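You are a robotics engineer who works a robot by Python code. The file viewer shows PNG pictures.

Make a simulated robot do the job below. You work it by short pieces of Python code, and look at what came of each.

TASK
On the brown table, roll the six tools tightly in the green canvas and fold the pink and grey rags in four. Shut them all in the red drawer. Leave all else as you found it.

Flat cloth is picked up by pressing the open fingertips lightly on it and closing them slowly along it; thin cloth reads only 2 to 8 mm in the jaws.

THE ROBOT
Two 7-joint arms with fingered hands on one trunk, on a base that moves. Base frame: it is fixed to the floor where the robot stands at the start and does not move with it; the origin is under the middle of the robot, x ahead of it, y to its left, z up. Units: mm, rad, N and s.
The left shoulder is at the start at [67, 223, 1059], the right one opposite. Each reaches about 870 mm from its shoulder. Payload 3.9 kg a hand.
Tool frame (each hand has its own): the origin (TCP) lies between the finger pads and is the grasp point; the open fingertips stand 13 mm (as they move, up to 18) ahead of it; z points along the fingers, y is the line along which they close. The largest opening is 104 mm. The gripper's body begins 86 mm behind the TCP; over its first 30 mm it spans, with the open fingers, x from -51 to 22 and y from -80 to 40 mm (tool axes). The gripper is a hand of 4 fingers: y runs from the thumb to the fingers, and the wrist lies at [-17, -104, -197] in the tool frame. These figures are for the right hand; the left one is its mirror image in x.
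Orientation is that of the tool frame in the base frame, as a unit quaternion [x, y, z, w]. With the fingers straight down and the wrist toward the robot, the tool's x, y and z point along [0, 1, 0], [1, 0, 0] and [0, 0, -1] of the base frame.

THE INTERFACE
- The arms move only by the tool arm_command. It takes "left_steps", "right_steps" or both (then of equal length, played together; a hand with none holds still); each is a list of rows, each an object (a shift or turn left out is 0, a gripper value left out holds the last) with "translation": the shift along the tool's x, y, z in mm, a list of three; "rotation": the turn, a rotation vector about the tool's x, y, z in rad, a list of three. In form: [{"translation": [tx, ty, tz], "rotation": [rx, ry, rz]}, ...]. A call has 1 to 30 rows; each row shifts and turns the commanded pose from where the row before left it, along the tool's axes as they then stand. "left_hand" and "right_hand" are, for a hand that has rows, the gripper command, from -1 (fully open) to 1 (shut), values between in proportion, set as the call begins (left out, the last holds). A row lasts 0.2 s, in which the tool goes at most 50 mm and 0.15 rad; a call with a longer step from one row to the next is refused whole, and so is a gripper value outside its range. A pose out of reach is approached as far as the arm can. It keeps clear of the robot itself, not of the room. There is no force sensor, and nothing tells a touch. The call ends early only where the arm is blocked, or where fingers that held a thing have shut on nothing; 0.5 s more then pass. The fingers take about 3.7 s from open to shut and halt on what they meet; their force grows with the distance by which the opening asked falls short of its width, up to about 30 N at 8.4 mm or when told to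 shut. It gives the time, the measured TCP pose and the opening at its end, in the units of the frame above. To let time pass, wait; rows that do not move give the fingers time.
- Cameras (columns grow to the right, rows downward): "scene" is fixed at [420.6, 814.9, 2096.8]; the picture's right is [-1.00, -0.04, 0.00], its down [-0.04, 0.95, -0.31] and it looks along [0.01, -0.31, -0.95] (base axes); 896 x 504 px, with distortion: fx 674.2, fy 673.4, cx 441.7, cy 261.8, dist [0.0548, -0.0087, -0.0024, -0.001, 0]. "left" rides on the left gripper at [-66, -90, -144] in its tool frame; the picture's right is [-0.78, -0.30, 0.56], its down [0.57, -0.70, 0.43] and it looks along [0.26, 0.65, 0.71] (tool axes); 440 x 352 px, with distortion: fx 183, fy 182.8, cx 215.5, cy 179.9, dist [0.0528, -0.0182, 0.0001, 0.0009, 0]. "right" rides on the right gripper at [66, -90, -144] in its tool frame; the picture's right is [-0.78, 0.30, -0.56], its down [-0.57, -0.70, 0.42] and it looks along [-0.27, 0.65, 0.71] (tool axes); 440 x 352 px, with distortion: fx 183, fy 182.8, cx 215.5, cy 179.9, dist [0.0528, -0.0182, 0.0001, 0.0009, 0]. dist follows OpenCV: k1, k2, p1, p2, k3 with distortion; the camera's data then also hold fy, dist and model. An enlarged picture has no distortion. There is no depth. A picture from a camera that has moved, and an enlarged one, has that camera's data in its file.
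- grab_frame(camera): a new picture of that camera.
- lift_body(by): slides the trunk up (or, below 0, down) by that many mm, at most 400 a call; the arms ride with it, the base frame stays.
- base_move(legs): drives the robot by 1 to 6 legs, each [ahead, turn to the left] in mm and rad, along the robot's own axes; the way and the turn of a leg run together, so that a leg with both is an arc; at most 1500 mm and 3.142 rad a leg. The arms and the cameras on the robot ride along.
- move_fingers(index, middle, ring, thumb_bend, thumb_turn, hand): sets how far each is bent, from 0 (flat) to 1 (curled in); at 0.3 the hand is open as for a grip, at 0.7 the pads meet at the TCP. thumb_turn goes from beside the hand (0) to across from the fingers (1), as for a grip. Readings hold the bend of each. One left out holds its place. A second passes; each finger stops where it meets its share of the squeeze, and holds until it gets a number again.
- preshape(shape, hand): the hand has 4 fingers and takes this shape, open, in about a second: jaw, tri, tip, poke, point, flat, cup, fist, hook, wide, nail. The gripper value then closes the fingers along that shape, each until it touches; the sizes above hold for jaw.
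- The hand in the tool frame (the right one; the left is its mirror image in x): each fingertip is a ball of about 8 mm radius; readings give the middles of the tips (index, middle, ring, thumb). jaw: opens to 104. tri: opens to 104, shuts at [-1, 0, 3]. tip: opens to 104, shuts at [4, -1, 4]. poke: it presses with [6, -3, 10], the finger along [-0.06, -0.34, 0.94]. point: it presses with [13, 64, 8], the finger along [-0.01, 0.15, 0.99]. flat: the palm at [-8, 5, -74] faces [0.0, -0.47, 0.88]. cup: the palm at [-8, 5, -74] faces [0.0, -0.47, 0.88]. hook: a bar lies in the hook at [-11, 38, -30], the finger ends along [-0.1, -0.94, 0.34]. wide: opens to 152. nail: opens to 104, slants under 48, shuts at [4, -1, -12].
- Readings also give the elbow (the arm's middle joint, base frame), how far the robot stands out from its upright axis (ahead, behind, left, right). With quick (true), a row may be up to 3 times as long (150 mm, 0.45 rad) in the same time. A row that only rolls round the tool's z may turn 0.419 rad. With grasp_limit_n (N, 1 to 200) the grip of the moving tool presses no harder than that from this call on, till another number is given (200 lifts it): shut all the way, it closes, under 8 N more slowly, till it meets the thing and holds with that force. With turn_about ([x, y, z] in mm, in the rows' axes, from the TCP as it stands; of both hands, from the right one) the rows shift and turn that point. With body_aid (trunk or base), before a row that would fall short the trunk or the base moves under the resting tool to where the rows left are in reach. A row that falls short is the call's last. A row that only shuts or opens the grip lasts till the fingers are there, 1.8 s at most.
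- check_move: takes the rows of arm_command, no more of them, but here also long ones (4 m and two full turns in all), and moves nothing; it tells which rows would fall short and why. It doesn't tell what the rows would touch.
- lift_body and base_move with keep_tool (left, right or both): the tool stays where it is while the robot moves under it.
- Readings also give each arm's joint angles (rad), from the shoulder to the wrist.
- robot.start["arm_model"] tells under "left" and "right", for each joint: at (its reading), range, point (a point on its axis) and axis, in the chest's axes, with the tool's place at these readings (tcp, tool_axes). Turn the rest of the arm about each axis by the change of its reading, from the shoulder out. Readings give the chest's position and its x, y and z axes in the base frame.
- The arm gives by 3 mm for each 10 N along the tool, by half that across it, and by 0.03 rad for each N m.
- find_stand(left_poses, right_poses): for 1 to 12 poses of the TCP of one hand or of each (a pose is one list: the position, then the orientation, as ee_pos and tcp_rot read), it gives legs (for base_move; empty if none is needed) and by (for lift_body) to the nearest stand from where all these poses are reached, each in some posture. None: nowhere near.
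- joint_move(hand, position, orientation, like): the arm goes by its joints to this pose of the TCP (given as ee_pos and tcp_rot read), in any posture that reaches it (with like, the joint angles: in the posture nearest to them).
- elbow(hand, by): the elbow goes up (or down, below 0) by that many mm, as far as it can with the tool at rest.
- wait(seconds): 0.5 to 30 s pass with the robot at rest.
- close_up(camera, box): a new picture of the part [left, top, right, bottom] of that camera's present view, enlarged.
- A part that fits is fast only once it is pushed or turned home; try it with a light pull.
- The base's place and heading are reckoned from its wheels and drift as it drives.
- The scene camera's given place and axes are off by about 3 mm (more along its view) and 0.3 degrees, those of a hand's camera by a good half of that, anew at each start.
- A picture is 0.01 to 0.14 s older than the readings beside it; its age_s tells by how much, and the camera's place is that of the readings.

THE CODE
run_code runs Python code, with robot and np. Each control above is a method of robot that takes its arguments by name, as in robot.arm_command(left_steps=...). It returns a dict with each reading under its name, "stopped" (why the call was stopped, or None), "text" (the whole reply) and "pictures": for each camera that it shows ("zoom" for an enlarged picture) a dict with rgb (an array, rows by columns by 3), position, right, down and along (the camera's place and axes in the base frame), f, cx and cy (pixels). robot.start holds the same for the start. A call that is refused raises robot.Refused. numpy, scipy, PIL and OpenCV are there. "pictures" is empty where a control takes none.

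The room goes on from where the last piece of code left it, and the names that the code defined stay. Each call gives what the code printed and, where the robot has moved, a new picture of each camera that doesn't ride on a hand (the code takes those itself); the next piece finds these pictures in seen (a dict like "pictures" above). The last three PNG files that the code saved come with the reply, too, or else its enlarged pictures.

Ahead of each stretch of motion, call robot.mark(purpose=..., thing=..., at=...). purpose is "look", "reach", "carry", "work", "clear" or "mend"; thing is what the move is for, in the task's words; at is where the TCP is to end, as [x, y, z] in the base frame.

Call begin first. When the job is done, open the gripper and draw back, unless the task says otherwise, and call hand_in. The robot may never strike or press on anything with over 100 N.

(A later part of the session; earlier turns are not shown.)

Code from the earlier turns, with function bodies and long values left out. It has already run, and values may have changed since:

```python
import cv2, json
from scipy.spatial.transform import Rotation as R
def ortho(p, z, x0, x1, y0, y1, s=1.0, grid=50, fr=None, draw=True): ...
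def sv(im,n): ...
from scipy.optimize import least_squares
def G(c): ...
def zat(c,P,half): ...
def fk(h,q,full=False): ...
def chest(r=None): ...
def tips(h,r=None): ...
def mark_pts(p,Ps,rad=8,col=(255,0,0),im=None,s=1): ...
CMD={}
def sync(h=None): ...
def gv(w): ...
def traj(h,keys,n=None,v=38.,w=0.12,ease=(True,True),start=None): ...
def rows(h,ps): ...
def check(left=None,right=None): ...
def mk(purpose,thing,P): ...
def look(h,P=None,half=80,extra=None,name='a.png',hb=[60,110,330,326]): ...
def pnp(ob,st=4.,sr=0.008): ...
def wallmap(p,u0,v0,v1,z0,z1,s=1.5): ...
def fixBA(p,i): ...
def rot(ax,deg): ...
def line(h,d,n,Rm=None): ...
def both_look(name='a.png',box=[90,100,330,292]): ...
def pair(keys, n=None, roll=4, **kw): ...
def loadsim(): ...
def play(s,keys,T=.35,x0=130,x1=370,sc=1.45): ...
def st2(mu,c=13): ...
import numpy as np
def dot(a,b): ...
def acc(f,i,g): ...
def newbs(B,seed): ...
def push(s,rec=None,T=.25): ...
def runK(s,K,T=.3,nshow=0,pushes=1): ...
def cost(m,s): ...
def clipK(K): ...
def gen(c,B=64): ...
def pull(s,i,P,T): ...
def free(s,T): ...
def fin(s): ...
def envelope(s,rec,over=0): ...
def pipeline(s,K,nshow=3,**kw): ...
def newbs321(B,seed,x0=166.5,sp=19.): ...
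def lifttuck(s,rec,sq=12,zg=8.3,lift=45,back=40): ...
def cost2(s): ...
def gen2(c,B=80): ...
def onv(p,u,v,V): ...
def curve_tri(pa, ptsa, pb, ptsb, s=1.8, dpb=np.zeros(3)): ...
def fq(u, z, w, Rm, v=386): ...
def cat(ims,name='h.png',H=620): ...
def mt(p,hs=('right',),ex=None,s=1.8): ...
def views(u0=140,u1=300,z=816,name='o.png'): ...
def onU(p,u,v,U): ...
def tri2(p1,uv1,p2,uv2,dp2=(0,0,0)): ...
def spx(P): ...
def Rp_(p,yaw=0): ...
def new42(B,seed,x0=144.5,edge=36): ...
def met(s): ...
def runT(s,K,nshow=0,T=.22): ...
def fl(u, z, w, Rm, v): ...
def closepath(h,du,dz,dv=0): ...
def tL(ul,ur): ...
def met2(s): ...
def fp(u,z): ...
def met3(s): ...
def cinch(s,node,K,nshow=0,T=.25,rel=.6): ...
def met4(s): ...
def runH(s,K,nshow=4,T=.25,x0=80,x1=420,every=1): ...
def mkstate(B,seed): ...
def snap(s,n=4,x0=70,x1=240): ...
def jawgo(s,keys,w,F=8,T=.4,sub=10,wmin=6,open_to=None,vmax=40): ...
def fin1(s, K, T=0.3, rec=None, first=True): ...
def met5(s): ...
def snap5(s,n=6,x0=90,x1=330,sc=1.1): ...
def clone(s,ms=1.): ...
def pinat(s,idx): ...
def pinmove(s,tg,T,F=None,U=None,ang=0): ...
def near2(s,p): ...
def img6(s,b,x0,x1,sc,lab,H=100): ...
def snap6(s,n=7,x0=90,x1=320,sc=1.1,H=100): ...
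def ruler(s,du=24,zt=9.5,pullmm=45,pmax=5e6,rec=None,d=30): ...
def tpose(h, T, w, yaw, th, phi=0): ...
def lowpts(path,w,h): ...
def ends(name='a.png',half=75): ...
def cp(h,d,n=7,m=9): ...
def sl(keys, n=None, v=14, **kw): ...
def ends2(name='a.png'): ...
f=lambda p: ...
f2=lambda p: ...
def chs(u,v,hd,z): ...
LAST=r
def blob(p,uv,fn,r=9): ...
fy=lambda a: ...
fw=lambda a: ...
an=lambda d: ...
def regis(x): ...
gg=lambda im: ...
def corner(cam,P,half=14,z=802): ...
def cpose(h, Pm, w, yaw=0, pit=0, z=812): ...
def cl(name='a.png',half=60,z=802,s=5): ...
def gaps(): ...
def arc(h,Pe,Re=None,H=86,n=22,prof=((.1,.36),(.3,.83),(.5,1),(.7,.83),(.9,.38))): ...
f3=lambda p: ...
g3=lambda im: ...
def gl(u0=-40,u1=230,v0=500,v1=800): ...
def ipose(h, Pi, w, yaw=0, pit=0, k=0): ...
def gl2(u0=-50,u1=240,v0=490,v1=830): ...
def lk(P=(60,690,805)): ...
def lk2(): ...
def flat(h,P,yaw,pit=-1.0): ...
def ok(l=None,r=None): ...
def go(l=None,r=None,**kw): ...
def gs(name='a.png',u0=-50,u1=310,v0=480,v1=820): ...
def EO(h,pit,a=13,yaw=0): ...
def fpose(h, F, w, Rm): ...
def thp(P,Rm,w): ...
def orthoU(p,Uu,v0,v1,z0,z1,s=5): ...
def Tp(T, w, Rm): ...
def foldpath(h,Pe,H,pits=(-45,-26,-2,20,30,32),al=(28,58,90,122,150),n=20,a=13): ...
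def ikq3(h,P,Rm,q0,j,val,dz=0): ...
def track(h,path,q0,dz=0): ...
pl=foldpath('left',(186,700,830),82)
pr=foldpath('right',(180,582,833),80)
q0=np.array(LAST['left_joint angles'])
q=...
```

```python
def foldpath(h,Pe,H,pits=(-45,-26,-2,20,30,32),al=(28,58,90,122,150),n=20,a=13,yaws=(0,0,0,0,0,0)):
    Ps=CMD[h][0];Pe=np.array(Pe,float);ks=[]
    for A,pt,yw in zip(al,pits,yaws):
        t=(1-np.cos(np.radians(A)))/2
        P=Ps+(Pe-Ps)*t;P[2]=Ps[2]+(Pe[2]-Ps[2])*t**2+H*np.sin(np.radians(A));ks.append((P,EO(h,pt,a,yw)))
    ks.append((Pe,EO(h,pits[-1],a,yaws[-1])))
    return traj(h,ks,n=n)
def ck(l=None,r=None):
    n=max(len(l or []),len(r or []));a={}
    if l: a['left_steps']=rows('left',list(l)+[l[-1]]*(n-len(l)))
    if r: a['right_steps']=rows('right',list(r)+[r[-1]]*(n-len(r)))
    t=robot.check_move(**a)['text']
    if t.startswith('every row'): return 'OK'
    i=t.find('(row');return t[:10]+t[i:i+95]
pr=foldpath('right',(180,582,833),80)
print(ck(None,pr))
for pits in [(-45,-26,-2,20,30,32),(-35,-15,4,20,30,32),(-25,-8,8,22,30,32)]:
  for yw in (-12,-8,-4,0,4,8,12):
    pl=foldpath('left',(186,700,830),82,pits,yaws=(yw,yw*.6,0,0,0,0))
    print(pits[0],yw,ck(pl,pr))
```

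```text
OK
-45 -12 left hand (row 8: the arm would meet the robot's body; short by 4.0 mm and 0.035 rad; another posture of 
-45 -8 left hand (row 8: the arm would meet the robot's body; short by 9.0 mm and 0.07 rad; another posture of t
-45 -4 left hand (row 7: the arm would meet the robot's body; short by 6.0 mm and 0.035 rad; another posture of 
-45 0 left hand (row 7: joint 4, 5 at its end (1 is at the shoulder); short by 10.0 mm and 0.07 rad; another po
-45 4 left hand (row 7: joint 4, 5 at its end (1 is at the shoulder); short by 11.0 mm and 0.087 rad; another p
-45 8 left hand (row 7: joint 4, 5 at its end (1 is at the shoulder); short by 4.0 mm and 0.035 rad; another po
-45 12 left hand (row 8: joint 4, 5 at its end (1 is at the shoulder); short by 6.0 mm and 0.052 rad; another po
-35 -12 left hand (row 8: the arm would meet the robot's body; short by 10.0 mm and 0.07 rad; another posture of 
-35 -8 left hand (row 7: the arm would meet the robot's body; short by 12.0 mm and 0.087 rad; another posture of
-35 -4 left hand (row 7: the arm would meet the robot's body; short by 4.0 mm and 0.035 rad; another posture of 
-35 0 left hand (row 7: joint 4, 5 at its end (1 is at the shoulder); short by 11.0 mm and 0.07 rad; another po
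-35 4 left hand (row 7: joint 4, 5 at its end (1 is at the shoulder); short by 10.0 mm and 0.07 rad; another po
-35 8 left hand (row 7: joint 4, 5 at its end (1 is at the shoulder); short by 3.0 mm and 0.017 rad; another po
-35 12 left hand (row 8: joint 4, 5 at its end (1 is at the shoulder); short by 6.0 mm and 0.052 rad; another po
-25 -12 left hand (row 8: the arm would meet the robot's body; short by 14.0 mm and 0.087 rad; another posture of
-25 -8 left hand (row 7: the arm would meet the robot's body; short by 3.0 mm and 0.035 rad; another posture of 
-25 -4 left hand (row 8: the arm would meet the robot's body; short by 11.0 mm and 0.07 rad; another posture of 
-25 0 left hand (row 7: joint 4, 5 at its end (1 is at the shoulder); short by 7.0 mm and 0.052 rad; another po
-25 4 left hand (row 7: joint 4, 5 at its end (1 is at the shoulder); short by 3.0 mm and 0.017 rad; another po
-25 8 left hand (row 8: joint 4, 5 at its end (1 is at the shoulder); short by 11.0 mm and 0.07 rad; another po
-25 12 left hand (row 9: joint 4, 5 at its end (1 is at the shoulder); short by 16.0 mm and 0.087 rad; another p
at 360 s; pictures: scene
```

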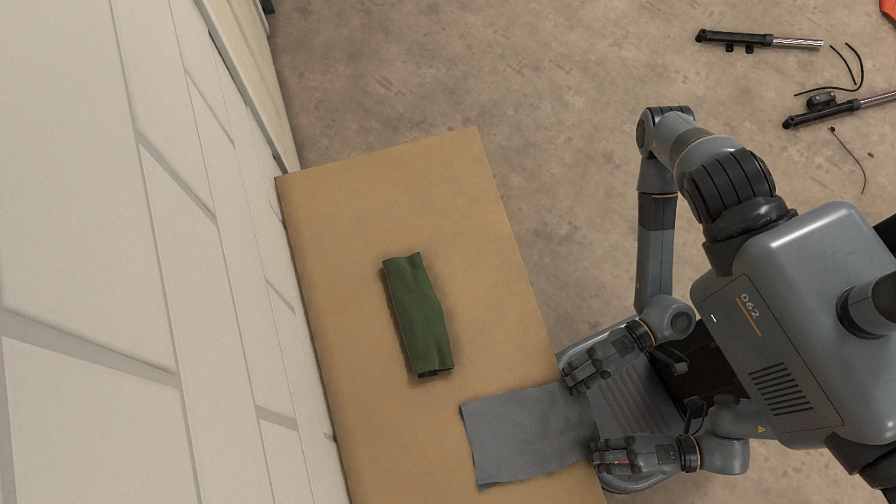

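```python
import time
def foldp(h,Pe,H,pits,yaws,As,al=(28,58,90,122,150),n=20):
    Ps=CMD[h][0];Pe=np.array(Pe,float);ks=[]
    for A,pt,yw,a in zip(al,pits,yaws,As):
        t=(1-np.cos(np.radians(A)))/2
        P=Ps+(Pe-Ps)*t;P[2]=Ps[2]+(Pe[2]-Ps[2])*t**2+H*np.sin(np.radians(A));ks.append((P,rot('z',yw)@rot('x',a)@EO(h,pt,13)))
    ks.append((Pe,rot('z',yaws[-1])@rot('x',As[-1])@EO(h,pits[-1],13)))
    return traj(h,ks,n=n)
rng=np.random.default_rng(1);t0=time.time();res=[]
while time.time()-t0<45:
    p0=rng.uniform(-48,-25);p1=rng.uniform(max(p0+5,-35),-5);pits=(p0,p1,max(p1+8,rng.uniform(-15,8)),20,30,32)
    yaws=(rng.uniform(-10,4),rng.uniform(-25,10),rng.uniform(-25,10),rng.uniform(-15,5),0,0)
    As=(rng.uniform(-6,6),rng.uniform(-10,10),rng.uniform(-10,10),0,0,0)
    n=int(rng.choice([20,28]))
    try:
        pl=foldp('left',(186,700,830),82,pits,yaws,As,n=n);s=ck(pl)
    except Exception as e: continue
    res.append((s,np.round(pits[:3]),np.round(yaws[:4]),np.round(As[:3]),n))
print(len(res))
import collections
print(collections.Counter([x[0][10:45] for x in res]).most_common(20))
for x in res:
    if x[0]=='OK': print(x)
```

```text
158
[('', 36), ('(row 8: joint 4, 5 at its end (1 is', 21), ('(row 6: joint 4, 5 at its end (1 is', 21), ('(row 7: the arm would meet the robo', 15), ('(row 9: the arm would meet the robo', 15), ('(row 9: joint 4, 5 at its end (1 is', 12), ('(row 8: the arm would meet the robo', 10), ('(row 7: joint 4, 5 at its end (1 is', 10), ('(row 6: the arm would meet the robo', 6), ('(row 10: the arm would meet the rob', 3), ('(row 10: joint 4, 5 at its end (1 i', 2), ('(row 5: joint 4, 5 at its end (1 is', 2), ('(row 11: joint 4, 5 at its end (1 i', 2), ('(row 5: the arm would meet the robo', 1), ('(row 13: joint 4, 5 at its end (1 i',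 1), ('(row 12: joint 4, 5 at its end (1 i', 1)]
('OK', array([-29., -23.,   4.]), array([ -8., -12., -14.,  -1.]), array([ -4.,  -2., -10.]), 28)
('OK', array([-45., -29.,  -8.]), array([ -6., -14.,  -5.,   4.]), array([3., 6., 5.]), 28)
('OK', array([-38., -14.,  -6.]), array([ -5., -24., -22., -11.]), array([-1., -1.,  8.]), 20)
('OK', array([-26., -11.,  -2.]), array([ -9., -23., -18., -12.]), array([  6., -10.,  -3.]), 20)
('OK', array([-33., -27., -13.]), array([ -9., -15.,  -5.,   1.]), array([-3., -4.,  6.]), 20)
('OK', array([-38., -15.,  -6.]), array([ -1., -18., -13.,  -4.]), array([-1., -8.,  9.]), 20)
('OK', array([-26., -18.,  -1.]), array([ -9., -22., -18.,   5.]), array([ 3.,  7., -9.]), 20)
('OK', array([-48., -26.,   3.]), array([-10., -19., -14.,  -4.]), array([-2.,  8., -6.]), 20)
('OK', array([-46., -26.,  -9.]), array([  0., -12., -22.,  -8.]), array([-2.,  4., -4.]), 28)
('OK', array([-43., -30., -13.]), array([ -9., -23., -22.,   2.]), array([ 0., -7.,  0.]), 20)
('OK', array([-47., -34., -14.]), array([  2., -13., -14.,   1.]), array([-2.,  5., -3.]), 28)
('OK', array([-47., -31.,   4.]), array([ -2., -17.,  -1., -12.]), array([  2.,   3., -10.]), 20)
('OK', array([-47., -32.,  -3.]), array([ -6., -15.,   1.,   2.]), array([ 4., -3.,  4.]), 28)
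('OK', array([-45., -29.,  -0.]), array([ -6., -18., -12., -15.]), array([-1., -9., -5.]), 28)
('OK', array([-33., -15.,   1.]), array([ -6.,   5., -11., -12.]), array([-6.,  3., -5.]), 28)
('OK', array([-41., -16.,  -7.]), array([  1., -20.,  -9.,   2.]), array([-1.,  2., -8.]), 28)
('OK', array([-41.,  -6.,   2.]), array([-5., -7.,  2.,  1.]), array([ 4., -4., -5.]), 28)
('OK', array([-36., -16.,  -8.]), array([ -6.,   1., -12.,   0.]), array([-5.,  9., -6.]), 28)
('OK', array([-37.,  -7.,   1.]), array([-7.,  9.,  7., -4.]), array([-5.,  2., -5.]), 20)
('OK', array([-35., -10.,   0.]), array([ -1., -16., -21., -14.]), array([-5., -5.,  1.]), 20)
('OK', array([-37., -14.,   3.]), array([ -9., -12.,  -3., -15.]), array([ 5.,  3., -0.]), 28)
('OK', array([-48., -16.,  -8.]), array([ -7., -18.,  -8.,  -8.]), array([5., 1., 8.]), 28)
('OK', array([-36., -14.,   4.]), array([ -1.,  -2.,   5., -14.]), array([ 0., -9., -7.]), 28)
('OK', array([-39., -33., -12.]), array([ -6., -13., -10.,  -9.]), array([-2., -1., -3.]), 20)
('OK', array([-31., -10.,  -2.]), array([ -8., -21., -13.,  -8.]), array([3., 5., 8.]), 20)
('OK', array([-34.,  -5.,   3.]), array([ -5., -14., -24.,   4.]), array([ 3., -2.,  8.]), 28)
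('OK', array([-35., -26., -13.]), array([-9., -3., -3.,  1.]), array([ 2.,  0., -7.]), 28)
('OK', array([-43., -17.,  -2.]), array([  2., -22., -12.,  -7.]), array([ 0., -3.,  5.]), 20)
('OK', array([-46., -33.,  -8.]), array([ -9., -11.,  -5., -13.]), array([-0.,  1.,  1.]), 28)
('OK', array([-36.,  -8.,  -0.]), array([ -1., -20., -17.,   2.]), array([-5.,  5., -9.]), 20)
('OK', array([-34., -25.,   3.]), array([ -7.,  -8., -17.,   0.]), array([ -3.,  -5., -10.]), 28)
('OK', array([-36., -15.,   1.]), array([ -9., -23., -24., -13.]), array([-3., -9.,  2.]), 28)
('OK', array([-35., -19., -11.]), array([ -3., -21., -25.,   1.]), array([ 5., -9.,  3.]), 20)
('OK', array([-41., -16.,  -2.]), array([ -0., -10., -17., -15.]), array([  1.,  -6., -10.]), 28)
('OK', array([-45., -34.,  -1.]), array([ -9., -23., -11.,  -6.]), array([ 4., -7.,  7.]), 20)
('OK', array([-41., -30.,  -4.]), array([ -9., -18., -23.,  -6.]), array([ 5., -7.,  8.]), 28)
at 360 s; pictures: scene
```

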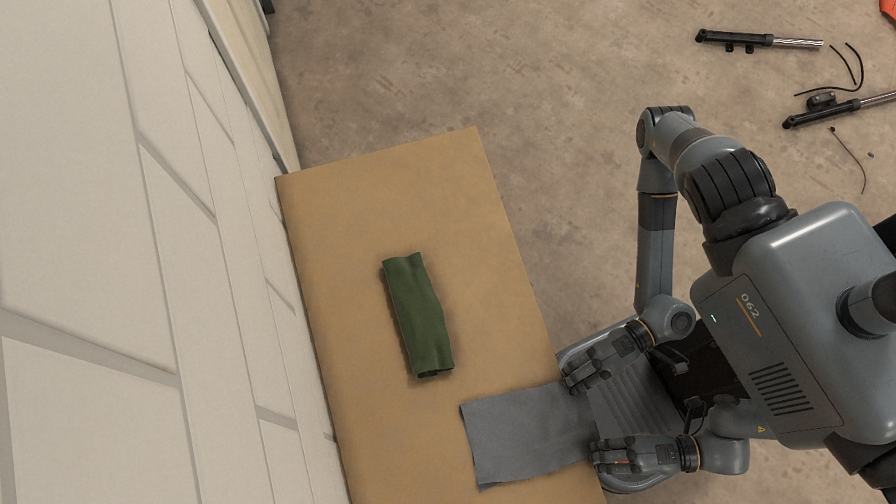

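```python
pits=(-43,-24,-2,20,30,32)
for n in (24,28):
  pr=foldp('right',(180,582,833),80,pits,(0,)*6,(0,)*6,n=n)
  for y0 in (-3,-6,-9):
    print(n,y0,[ck(foldp('left',(186,700,830),82,pits,(y0,y1,y1*.7,y1*.25,0,0),(0,)*6,n=n),pr)[:32] for y1 in (-10,-14,-18,-22)])
```

```text
24 -3 ['left hand (row 8: the arm would ', 'OK', 'OK', 'OK']
24 -6 ['left hand (row 8: the arm would ', 'OK', 'OK', 'OK']
24 -9 ['left hand (row 9: the arm would ', 'OK', 'OK', 'OK']
28 -3 ['left hand (row 8: the arm would ', 'OK', 'OK', 'OK']
28 -6 ['left hand (row 10: the arm would', 'OK', 'OK', 'OK']
28 -9 ['left hand (row 10: the arm would', 'OK', 'OK', 'OK']
at 360 s; pictures: scene
```

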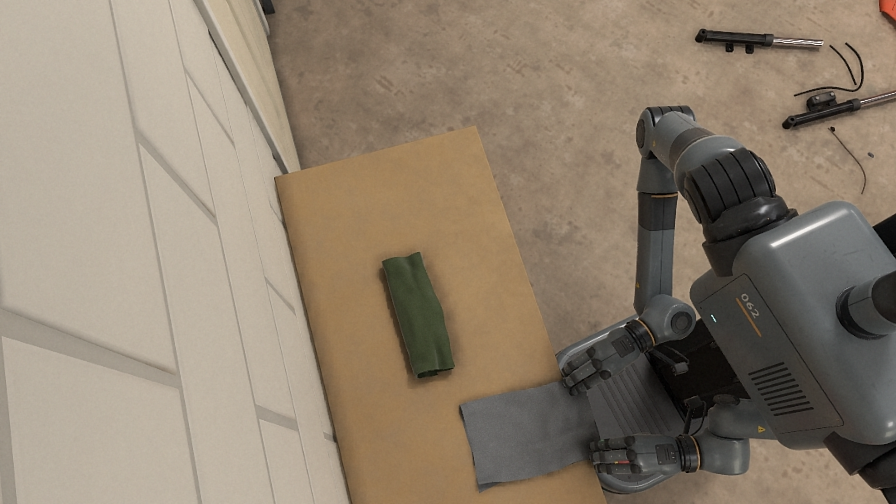

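```python
n=24
pr=foldp('right',(180,582,833),80,pits,(0,)*6,(0,)*6,n=n)
pl=foldp('left',(186,700,830),82,pits,(-6,-17,-12,-4,0,0),(0,)*6,n=n)
mk('work','grey rag',pr[-1][0])
r=go(pl,pr)
gaps()
pL=zat('left',(170,640,810),120);pR=zat('right',(170,640,810),120)
sv(np.hstack([mark_pts(pL,tips('left'),0.5,s=2,col=(0,255,255),im=cv2.resize(f(pL).astype(np.uint8),None,fx=2,fy=2)),mark_pts(pR,tips('right'),0.5,s=2,col=(0,255,255),im=cv2.resize(f(pR).astype(np.uint8),None,fx=2,fy=2))]),'a.png')
gs('b.png',0,300,500,780)
```

```text
t 365.9 stopped None
  left [186.7 700.7 829.8] err [ 0.7  0.7 -0.2] [ 0.1 -0.2 -0.1] w 0.0 q [ 0.56  0.25 -0.65  1.6   0.68 -1.63  0.72] 
    tips [[189.1, 692.4, 824.6], [189.0, 708.9, 820.6], [185.5, 728.7, 822.5], [178.7, 701.3, 830.3]]
  right [179.9 582.5 832.5] err [-0.1  0.5 -0.5] [0.  0.  0.1] w 0.0 q [ 0.25  0.26 -0.34  1.86  0.48 -1.77  0.7 ] 
    tips [[180.2, 591.2, 827.6], [182.9, 574.2, 821.4], [180.7, 554.4, 825.5], [168.8, 581.0, 833.7]]
left [14.8 16.  29.3]
right [16.5 20.  30.3]
at 367 s; pictures: scene, a.png, b.png
```

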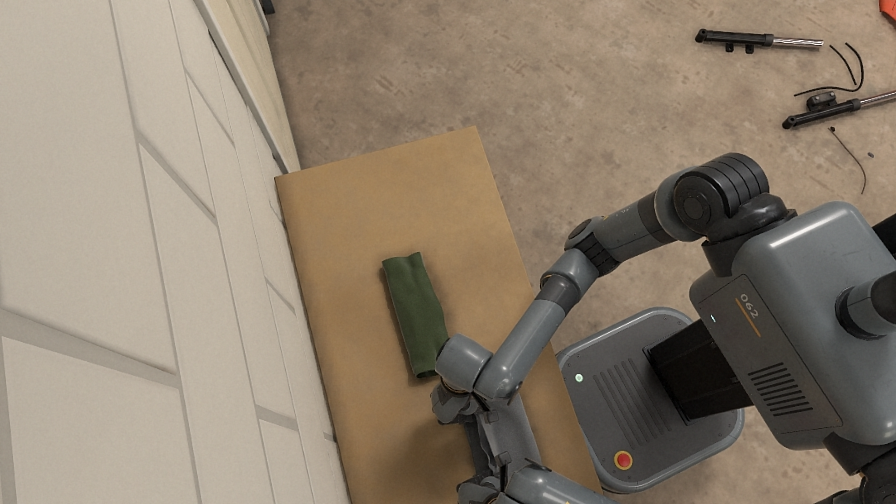

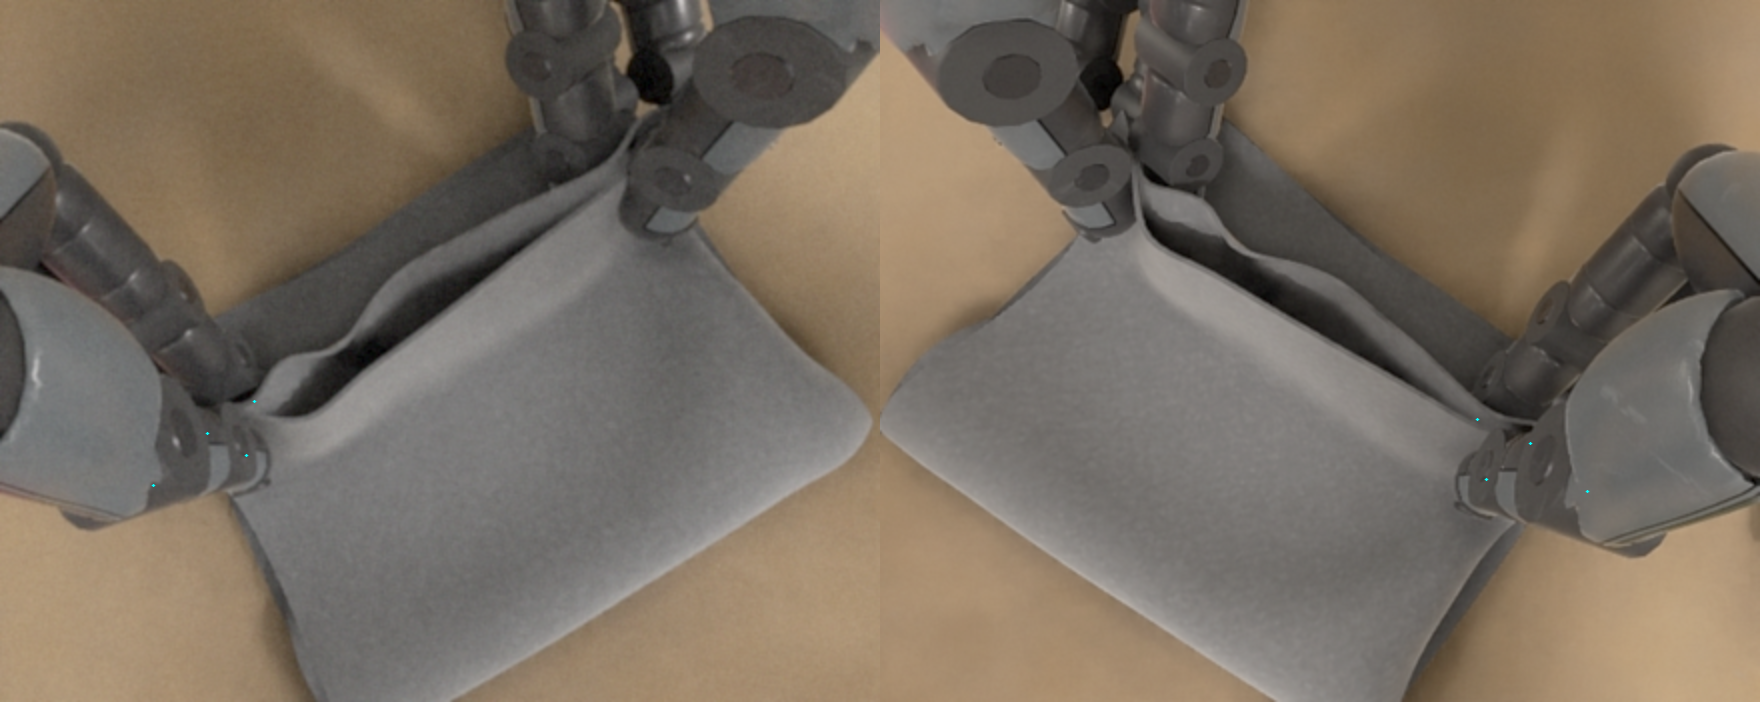

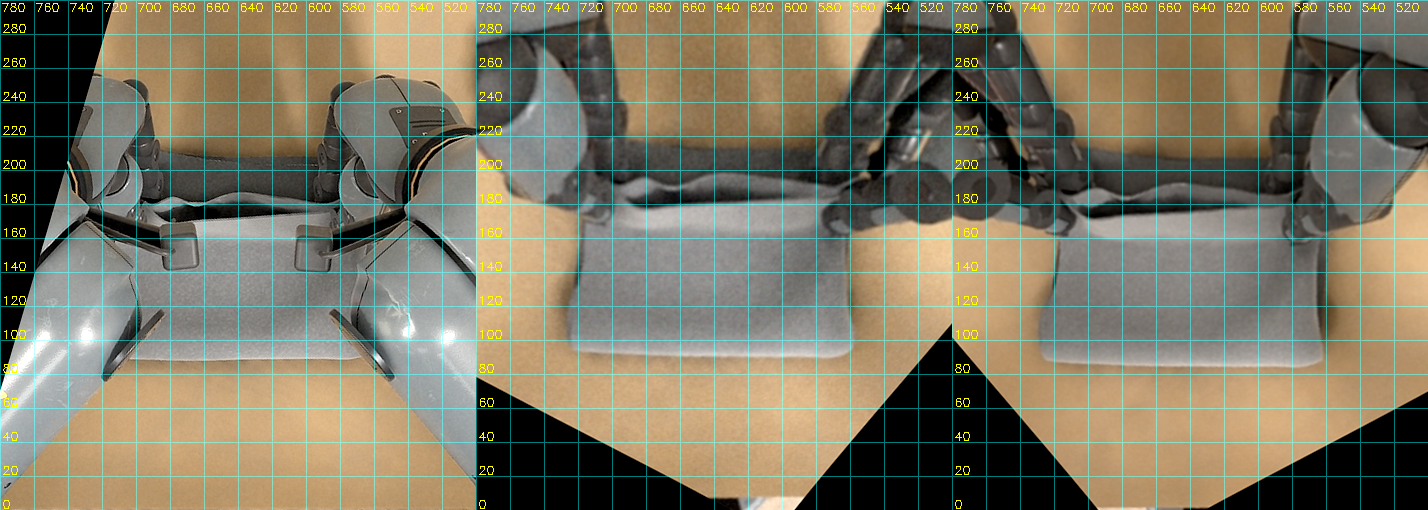

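```python
pl=traj('left',[(CMD['left'][0]+[12,0,-1],None),(CMD['left'][0]+[15,0,-4],None)],n=4)
pr=traj('right',[(CMD['right'][0]+[12,-1,-1],None),(CMD['right'][0]+[15,-1,-4],None)],n=4)
mk('work','grey rag',pr[-1][0])
r=go(pl,pr)
if r and not r['stopped']:
    TL,TR=tips('left')[3],tips('right')[3]
    def rel(h,T):
        ks=[]
        for i in range(9):
            t=(i+1)/9;w=min(44,44*(i+1)/8);pt=32*(1-t)+2*t
            Rm=EO(h,pt,13,(-8 if h=='left' else 8)*t)
            ks.append((T+[2*t,0,-2*t]-Rm@np.array([0,-w/2-6-3*t,2.5]),Rm))
        return ks
    pl,pr=rel('left',TL),rel('right',TR)
    for (P,Rm),(Q,Qm),i in zip(pl,pr,range(9)):
        w=min(44,44*(i+1)/8);print(P+Rm@[11,w/2+8,4],Q+Qm@[-11,w/2+8,4],Q+Qm@[-32,w/2+8,0])
    print(ck(pl,pr))
gs('b.png',0,300,500,780)
```

```text
t 368.3 stopped None
  left [201.4 700.  825.8] err [ 0.4  0.  -0.2] [ 0.1 -0.4 -0. ] w 0.0 q [ 0.6   0.24 -0.65  1.52  0.69 -1.6   0.69] 
    tips [[203.8, 691.7, 820.6], [203.7, 708.3, 816.6], [200.2, 728.1, 818.4], [193.4, 700.7, 826.2]]
  right [194.7 581.4 828.5] err [-0.3  0.4 -0.5] [ 0.  -0.1  0.2] w 0.0 q [ 0.28  0.26 -0.33  1.8   0.5  -1.74  0.69] 
    tips [[195.1, 590.1, 823.6], [197.8, 573.1, 817.4], [195.6, 553.3, 821.5], [183.6, 579.9, 829.7]]
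[210.53 708.46 813.03] [200.75 572.12 816.47] [203.28 550.93 815.18]
[216.84 707.32 811.39] [207.06 573.26 814.83] [209.99 552.12 813.67]
[223.32 705.98 810.41] [213.54 574.6  813.85] [216.86 553.51 812.82]
[229.91 704.43 810.11] [220.13 576.15 813.55] [223.83 555.11 812.66]
[236.54 702.69 810.5 ] [226.76 577.89 813.94] [230.84 556.92 813.19]
[243.15 700.74 811.59] [233.38 579.84 815.03] [237.82 558.93 814.43]
[249.69 698.6  813.39] [239.91 581.98 816.83] [244.7  561.15 816.37]
[256.07 696.28 815.89] [246.3  584.3  819.34] [251.44 563.55 819.02]
[256.93 695.19 819.22] [247.16 585.38 822.67] [252.63 564.72 822.5 ]
OK
at 368 s; pictures: scene, b.png
```

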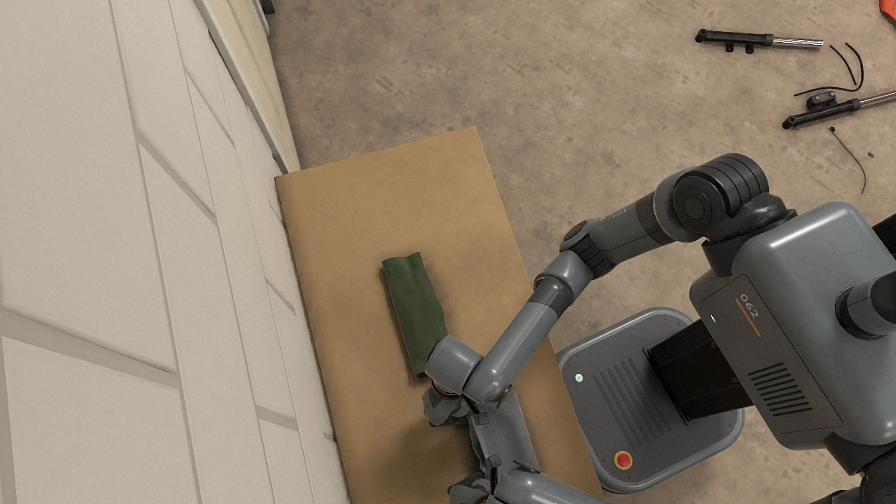

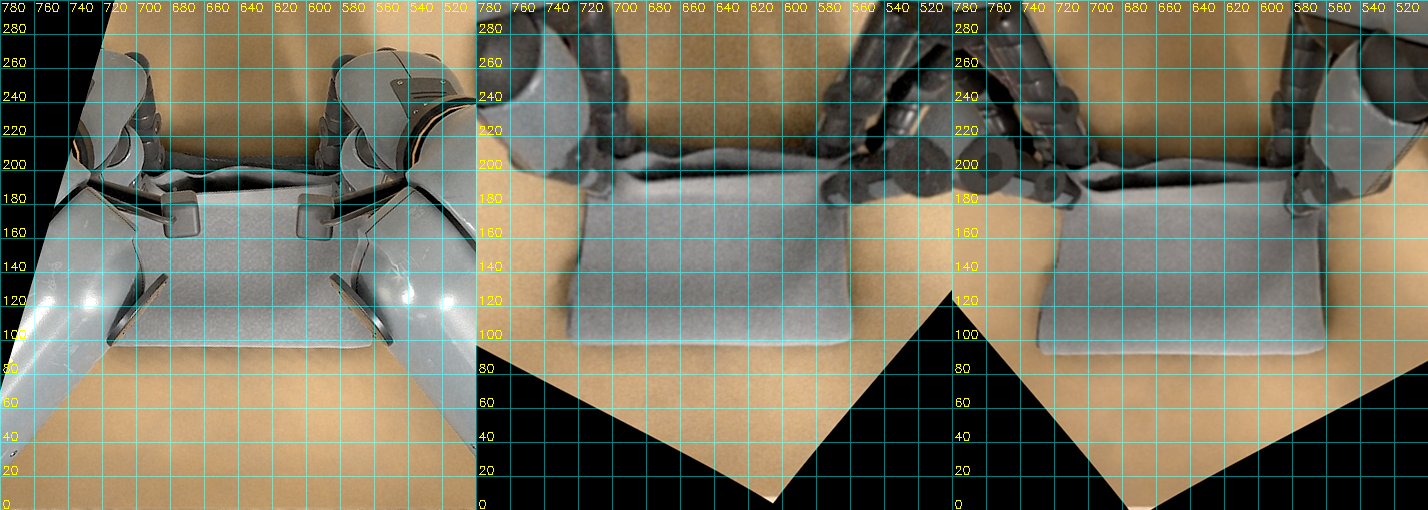

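```python
def rel(h,T,pts=(26,18.5,12,7,4,2,1,0),W=40):
    ks=[];n=len(pts)
    for i,pt in enumerate(pts):
        t=(i+1)/n;w=min(W,5.6*(i+1))
        Rm=EO(h,pt,13,(-8 if h=='left' else 8)*t)
        ks.append((T+[2*t,0,0]-Rm@np.array([0,-w/2-6-3*t,2.5]),Rm))
    return ks
pl,pr=rel('left',TL),rel('right',TR)
for (P,Rm),(Q,Qm),i in zip(pl,pr,range(9)):
    w=min(40,5.6*(i+1));print(P+Rm@[11,w/2+8,4],Q+Qm@[-11,w/2+8,4],Q+Qm@[-32,w/2+8,0])
r=go(pl,pr,lw=40,rw=40)
if r and r['stopped']: sync()
def lk(name,P,half=120):
    pL=zat('left',P,half);pR=zat('right',P,half)
    sv(np.hstack([mark_pts(p,tips(h),0.5,s=2,col=(0,255,255),im=cv2.resize(f(p).astype(np.uint8),None,fx=2,fy=2)) for p,h in((pL,'left'),(pR,'right'))]),name);return pL,pR
pL,pR=lk('a.png',(170,640,810))
gs('b.png',0,300,500,780)
```

```text
[211.29 708.4  813.98] [201.51 572.18 817.43] [204.14 551.   816.24]
[218.74 707.13 814.56] [208.96 573.45 818.  ] [212.09 552.32 817.12]
[226.03 705.62 816.25] [216.26 574.96 819.7 ] [219.84 553.9  819.09]
[232.95 703.89 818.39] [223.17 576.69 821.84] [227.16 555.7  821.45]
[239.44 701.96 820.06] [229.66 578.62 823.5 ] [234.04 557.7  823.25]
[245.72 699.82 821.48] [235.94 580.75 824.92] [240.69 559.91 824.76]
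[251.82 697.5  822.33] [242.05 583.08 825.77] [247.16 562.32 825.65]
[253.2  696.2  823.33] [243.43 584.38 826.78] [248.91 563.72 826.7 ]
t 372.5 stopped None
  left [224.  693.6 828.7] err [ 0.5 -0.1 -0.3] [-0.2 -0.  -0.2] w 38.9 q [ 0.38  0.36 -0.75  1.78  0.36 -1.12  0.59] 
    tips [[249.2, 677.3, 826.9], [253.7, 696.2, 823.4], [259.6, 716.7, 822.1], [196.3, 700.7, 824.8]]
  right [213.8 586.6 833.1] err [ 0.1 -0.3  0.6] [ 0.  -0.1  0. ] w 40.3 q [ 0.04  0.36 -0.46  2.03  0.19 -1.22  0.56] 
    tips [[238.7, 603.6, 831.0], [243.1, 584.2, 827.5], [249.2, 564.1, 827.8], [185.6, 579.7, 829.8]]
at 372 s; pictures: scene, a.png, b.png
```

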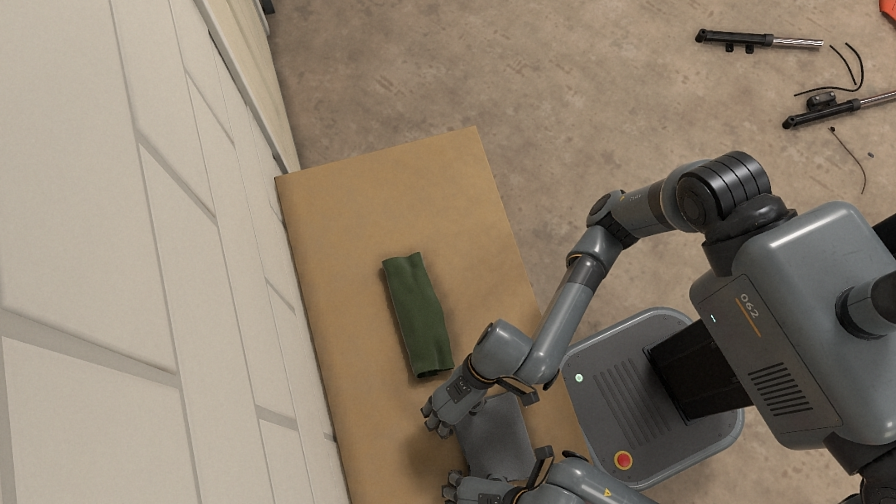

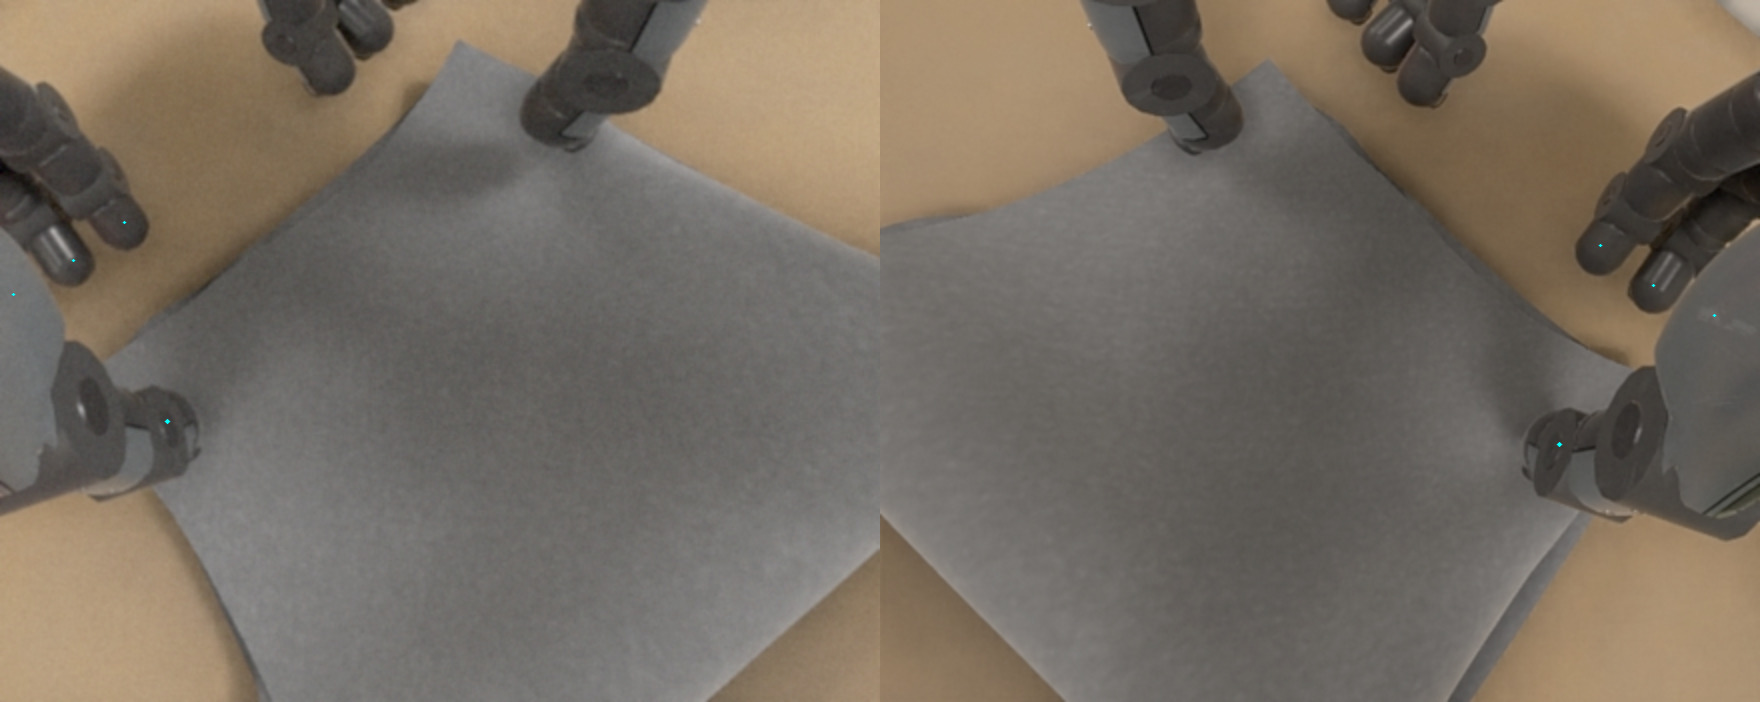

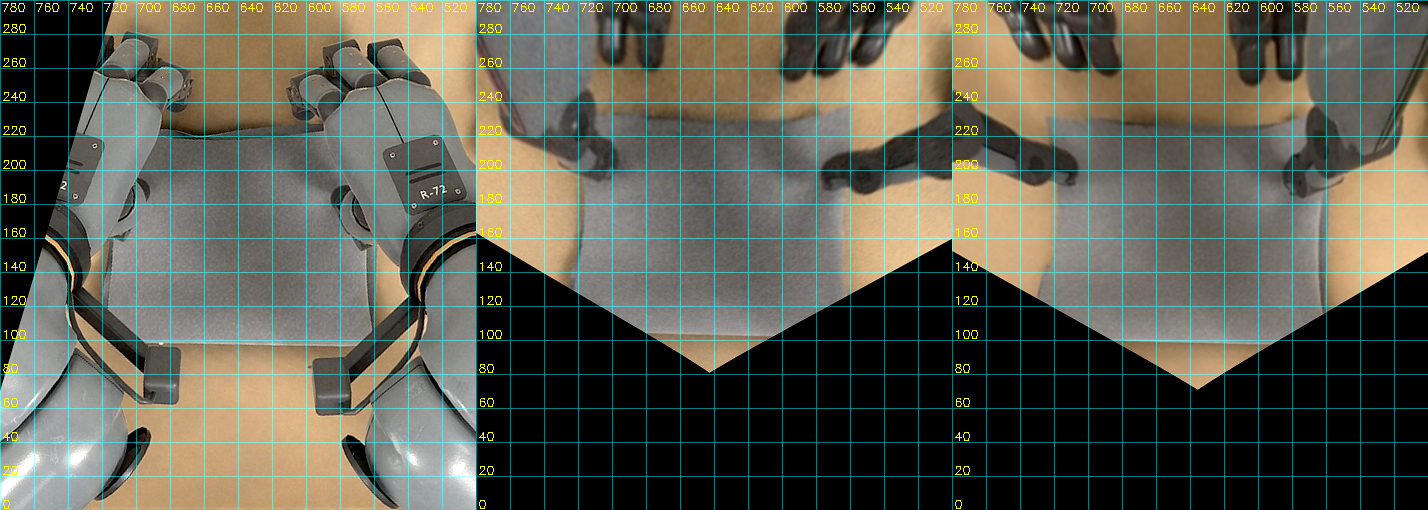

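```python
def Fp(h,F,w,Rm):
    # TCP so that the (told) middle fingertip centre is at F
    sx=1 if h=='right' else -1
    return (np.array(F,float)-Rm@np.array([-11*sx,w/2+8,4]),Rm)
def pinkkeys(h,vv,yaw=0,a=4,yawm=0):
    P0_,R0_=CMD[h];E=lambda p,y=yaw:EO(h,p,a,y)
    ks=[(P0_+[0,0,45],R0_),(np.array([120,(P0_[1]+vv)/2,900.]),E(-15)),Fp(h,(72,vv,850),104,E(-43)),Fp(h,(72,vv,809),104,E(-43)),Fp(h,(8,vv,809),104,E(-43)),
        Tp((-14,vv,770),50,E(-48)),Tp((-15,vv,800),0,E(-48))]
    Ps=ks[-1][0];Pe=np.array([270,vv,826.])
    for A,pt,ym in zip((28,58,90,122,150,180),(-43,-24,-2,20,30,32),(.4,1,.7,.25,0,0)):
        t=(1-np.cos(np.radians(A)))/2;P=Ps+(Pe-Ps)*t;P[2]=Ps[2]+(Pe[2]-Ps[2])*t**2+118*np.sin(np.radians(A));ks.append((P,E(pt,yaw+ym*yawm)))
    return ks
for yr in (0,10,20,30):
    print('R',yr,ck(None,pinkkeys('right',835,yr)))
for yl in (-10,0,10,20):
    print('L',yl,ck(pinkkeys('left',1040,yl),None))
print(ck(pinkkeys('left',1040,0),pinkkeys('right',835,10)))
print(LAST['stands out'],LAST['robot x, y, heading'])
```

```text
R 0 right hand(row 2: the arm would meet the other arm; short by 25.0 mm and 0.052 rad; the last pose is in r
R 10 right hand(row 2: the arm would meet the other arm; short by 20.0 mm and 0.035 rad; the last pose is in r
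R 20 right hand(row 2: the arm would meet the other arm; short by 17.0 mm and 0.035 rad; the last pose is in r
R 30 right hand(row 2: the arm would meet the other arm; short by 16.0 mm and 0.035 rad; the last pose is in r
L -10 OK
L 0 OK
L 10 OK
L 20 OK
OK
[620.0, 240.0, 370.0, 390.0] [-166.9, 572.5, 0.503]
at 372 s; pictures: scene
```

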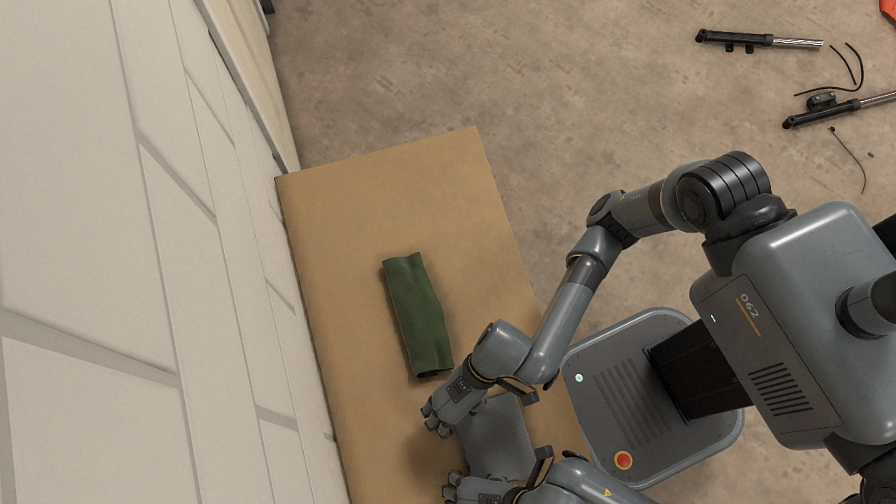

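```python
print(ck(pinkkeys('left',1040,0),pinkkeys('right',835,0)),ck(pinkkeys('left',1040,0),pinkkeys('right',835,5)))
def ap(h,vv,yaw):
    P0_,R0_=CMD[h];E=lambda p,a=4:EO(h,p,a,yaw)
    return [(P0_+[-2,4,30],R0_),(np.array([130,P0_[1]+(vv-P0_[1])*.55,897.]),E(-16,8)),Fp(h,(58,vv-(vv-P0_[1])*.05,908),104,E(-39)),Fp(h,(62,vv,852),104,E(-43))]
pl=traj('left',ap('left',1046,0),v=36);pr=traj('right',ap('right',830,5),n=len(pl),v=36)
for (P,Rm),(Q,Qm) in zip(pl,pr): print(thp(P,Rm,104).round(0),thp(Q,Qm,104).round(0),(P+Rm@[-66,-90,-144]-Q-Qm@[66,-90,-144]).round(0))
print(len(pl),ck(pl,pr))
```

```text
right hand(row 5: the arm would meet the robot's body; short by 21.0 mm and 0.0 rad; the last pose is in  OK
[164. 710. 841.] [154. 573. 842.] [10. 82. -1.]
[158. 722. 865.] [150. 580. 865.] [ 7. 86. -0.]
[145. 750. 874.] [138. 604. 875.] [ 8. 86. -1.]
[131. 779. 878.] [124. 630. 879.] [10. 83.  0.]
[117. 808. 880.] [109. 655. 880.] [12. 81.  1.]
[103. 838. 881.] [ 94. 681. 880.] [15. 79.  2.]
[ 87. 866. 880.] [ 78. 705. 878.] [17. 79.  4.]
[ 70. 895. 877.] [ 59. 727. 875.] [20. 82.  6.]
[ 49. 920. 873.] [ 38. 746. 869.] [20. 85.  7.]
[ 26. 944. 867.] [ 16. 763. 864.] [19. 88.  7.]
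[  3. 967. 860.] [ -5. 781. 857.] [16. 91.  7.]
[-19. 990. 851.] [-26. 798. 847.] [14. 94.  7.]
[ -37. 1016.  838.] [-37. 817. 831.] [ 8. 97. 10.]
[ -35. 1033.  807.] [-34. 825. 802.] [  5. 106.   6.]
[ -31. 1038.  783.] [-31. 828. 781.] [  4. 109.   2.]
[ -28. 1040.  771.] [-28. 829. 771.] [  5. 110.   0.]
16 OK
at 372 s; pictures: scene
```

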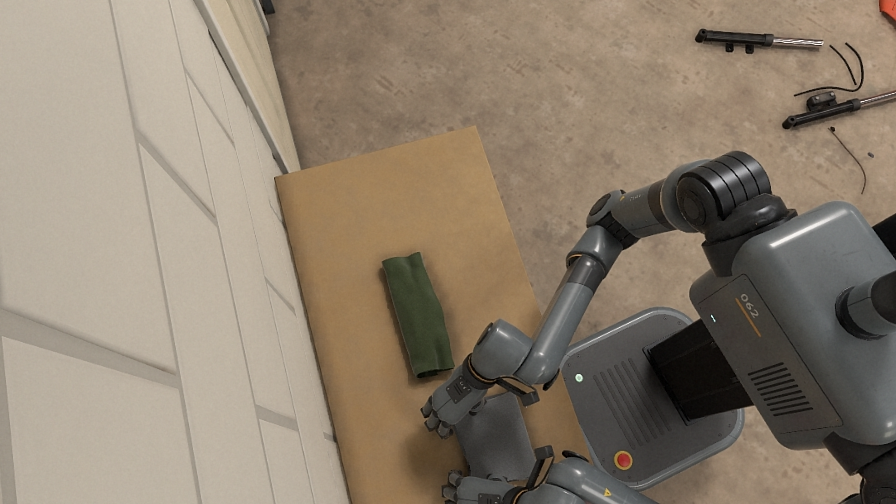

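```python
a=G('right');b=G('left')
cat([f(b),f(a)],'a.png',H=700)
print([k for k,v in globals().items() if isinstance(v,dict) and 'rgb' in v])
```

```text
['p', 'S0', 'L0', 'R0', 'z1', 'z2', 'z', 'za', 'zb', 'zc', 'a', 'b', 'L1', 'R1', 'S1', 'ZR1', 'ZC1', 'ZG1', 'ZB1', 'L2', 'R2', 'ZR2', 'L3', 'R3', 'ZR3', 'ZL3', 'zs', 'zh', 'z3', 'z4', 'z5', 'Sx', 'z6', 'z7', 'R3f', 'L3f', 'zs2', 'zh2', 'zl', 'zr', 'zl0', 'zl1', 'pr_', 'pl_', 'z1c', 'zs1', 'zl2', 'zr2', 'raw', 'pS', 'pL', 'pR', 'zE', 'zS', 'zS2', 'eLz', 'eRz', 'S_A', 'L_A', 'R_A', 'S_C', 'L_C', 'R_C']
at 372 s; pictures: a.png
```

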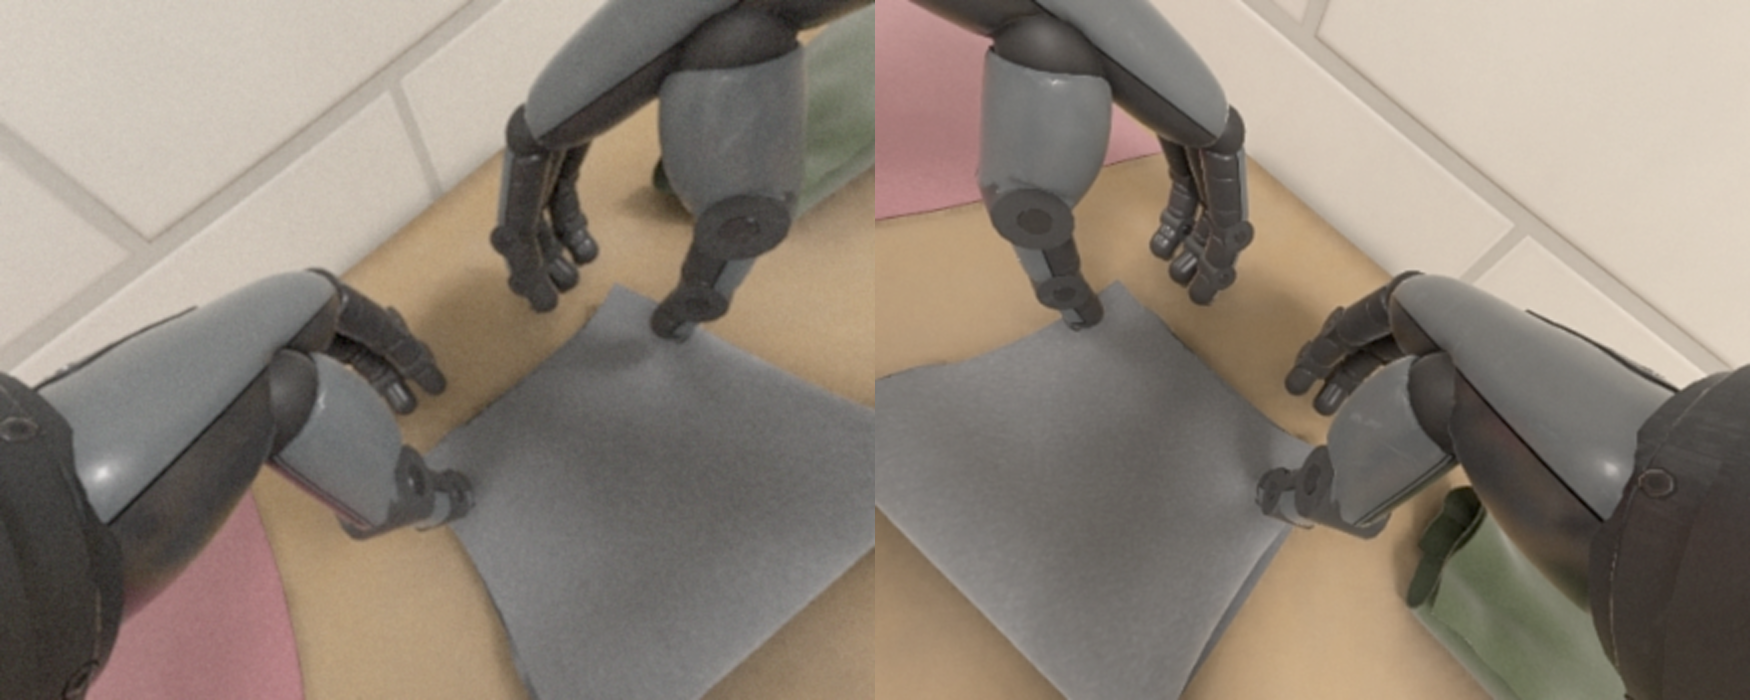

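```python
ims=[]
for nm in ['L_A','R_A','L_C','R_C']:
    p=globals()[nm];print(nm,p['position'].round(0));ims.append(f(p))
sv(np.vstack([np.hstack([cv2.resize(i.astype(np.uint8),None,fx=2,fy=2) for i in ims[:2]]),np.hstack([cv2.resize(i.astype(np.uint8),None,fx=2,fy=2) for i in ims[2:]])]),'a.png')
sv(np.hstack([g3(ortho(globals()[nm],800,-200,450,780,1350,0.8,grid=50)) for nm in ['L_A','R_A','L_C','R_C']]),'b.png')
```

```text
L_A [  42.  465. 1099.]
R_A [  38.  314. 1098.]
L_C [  48.  765. 1098.]
R_C [  71.  616. 1097.]
at 372 s; pictures: a.png, b.png
```

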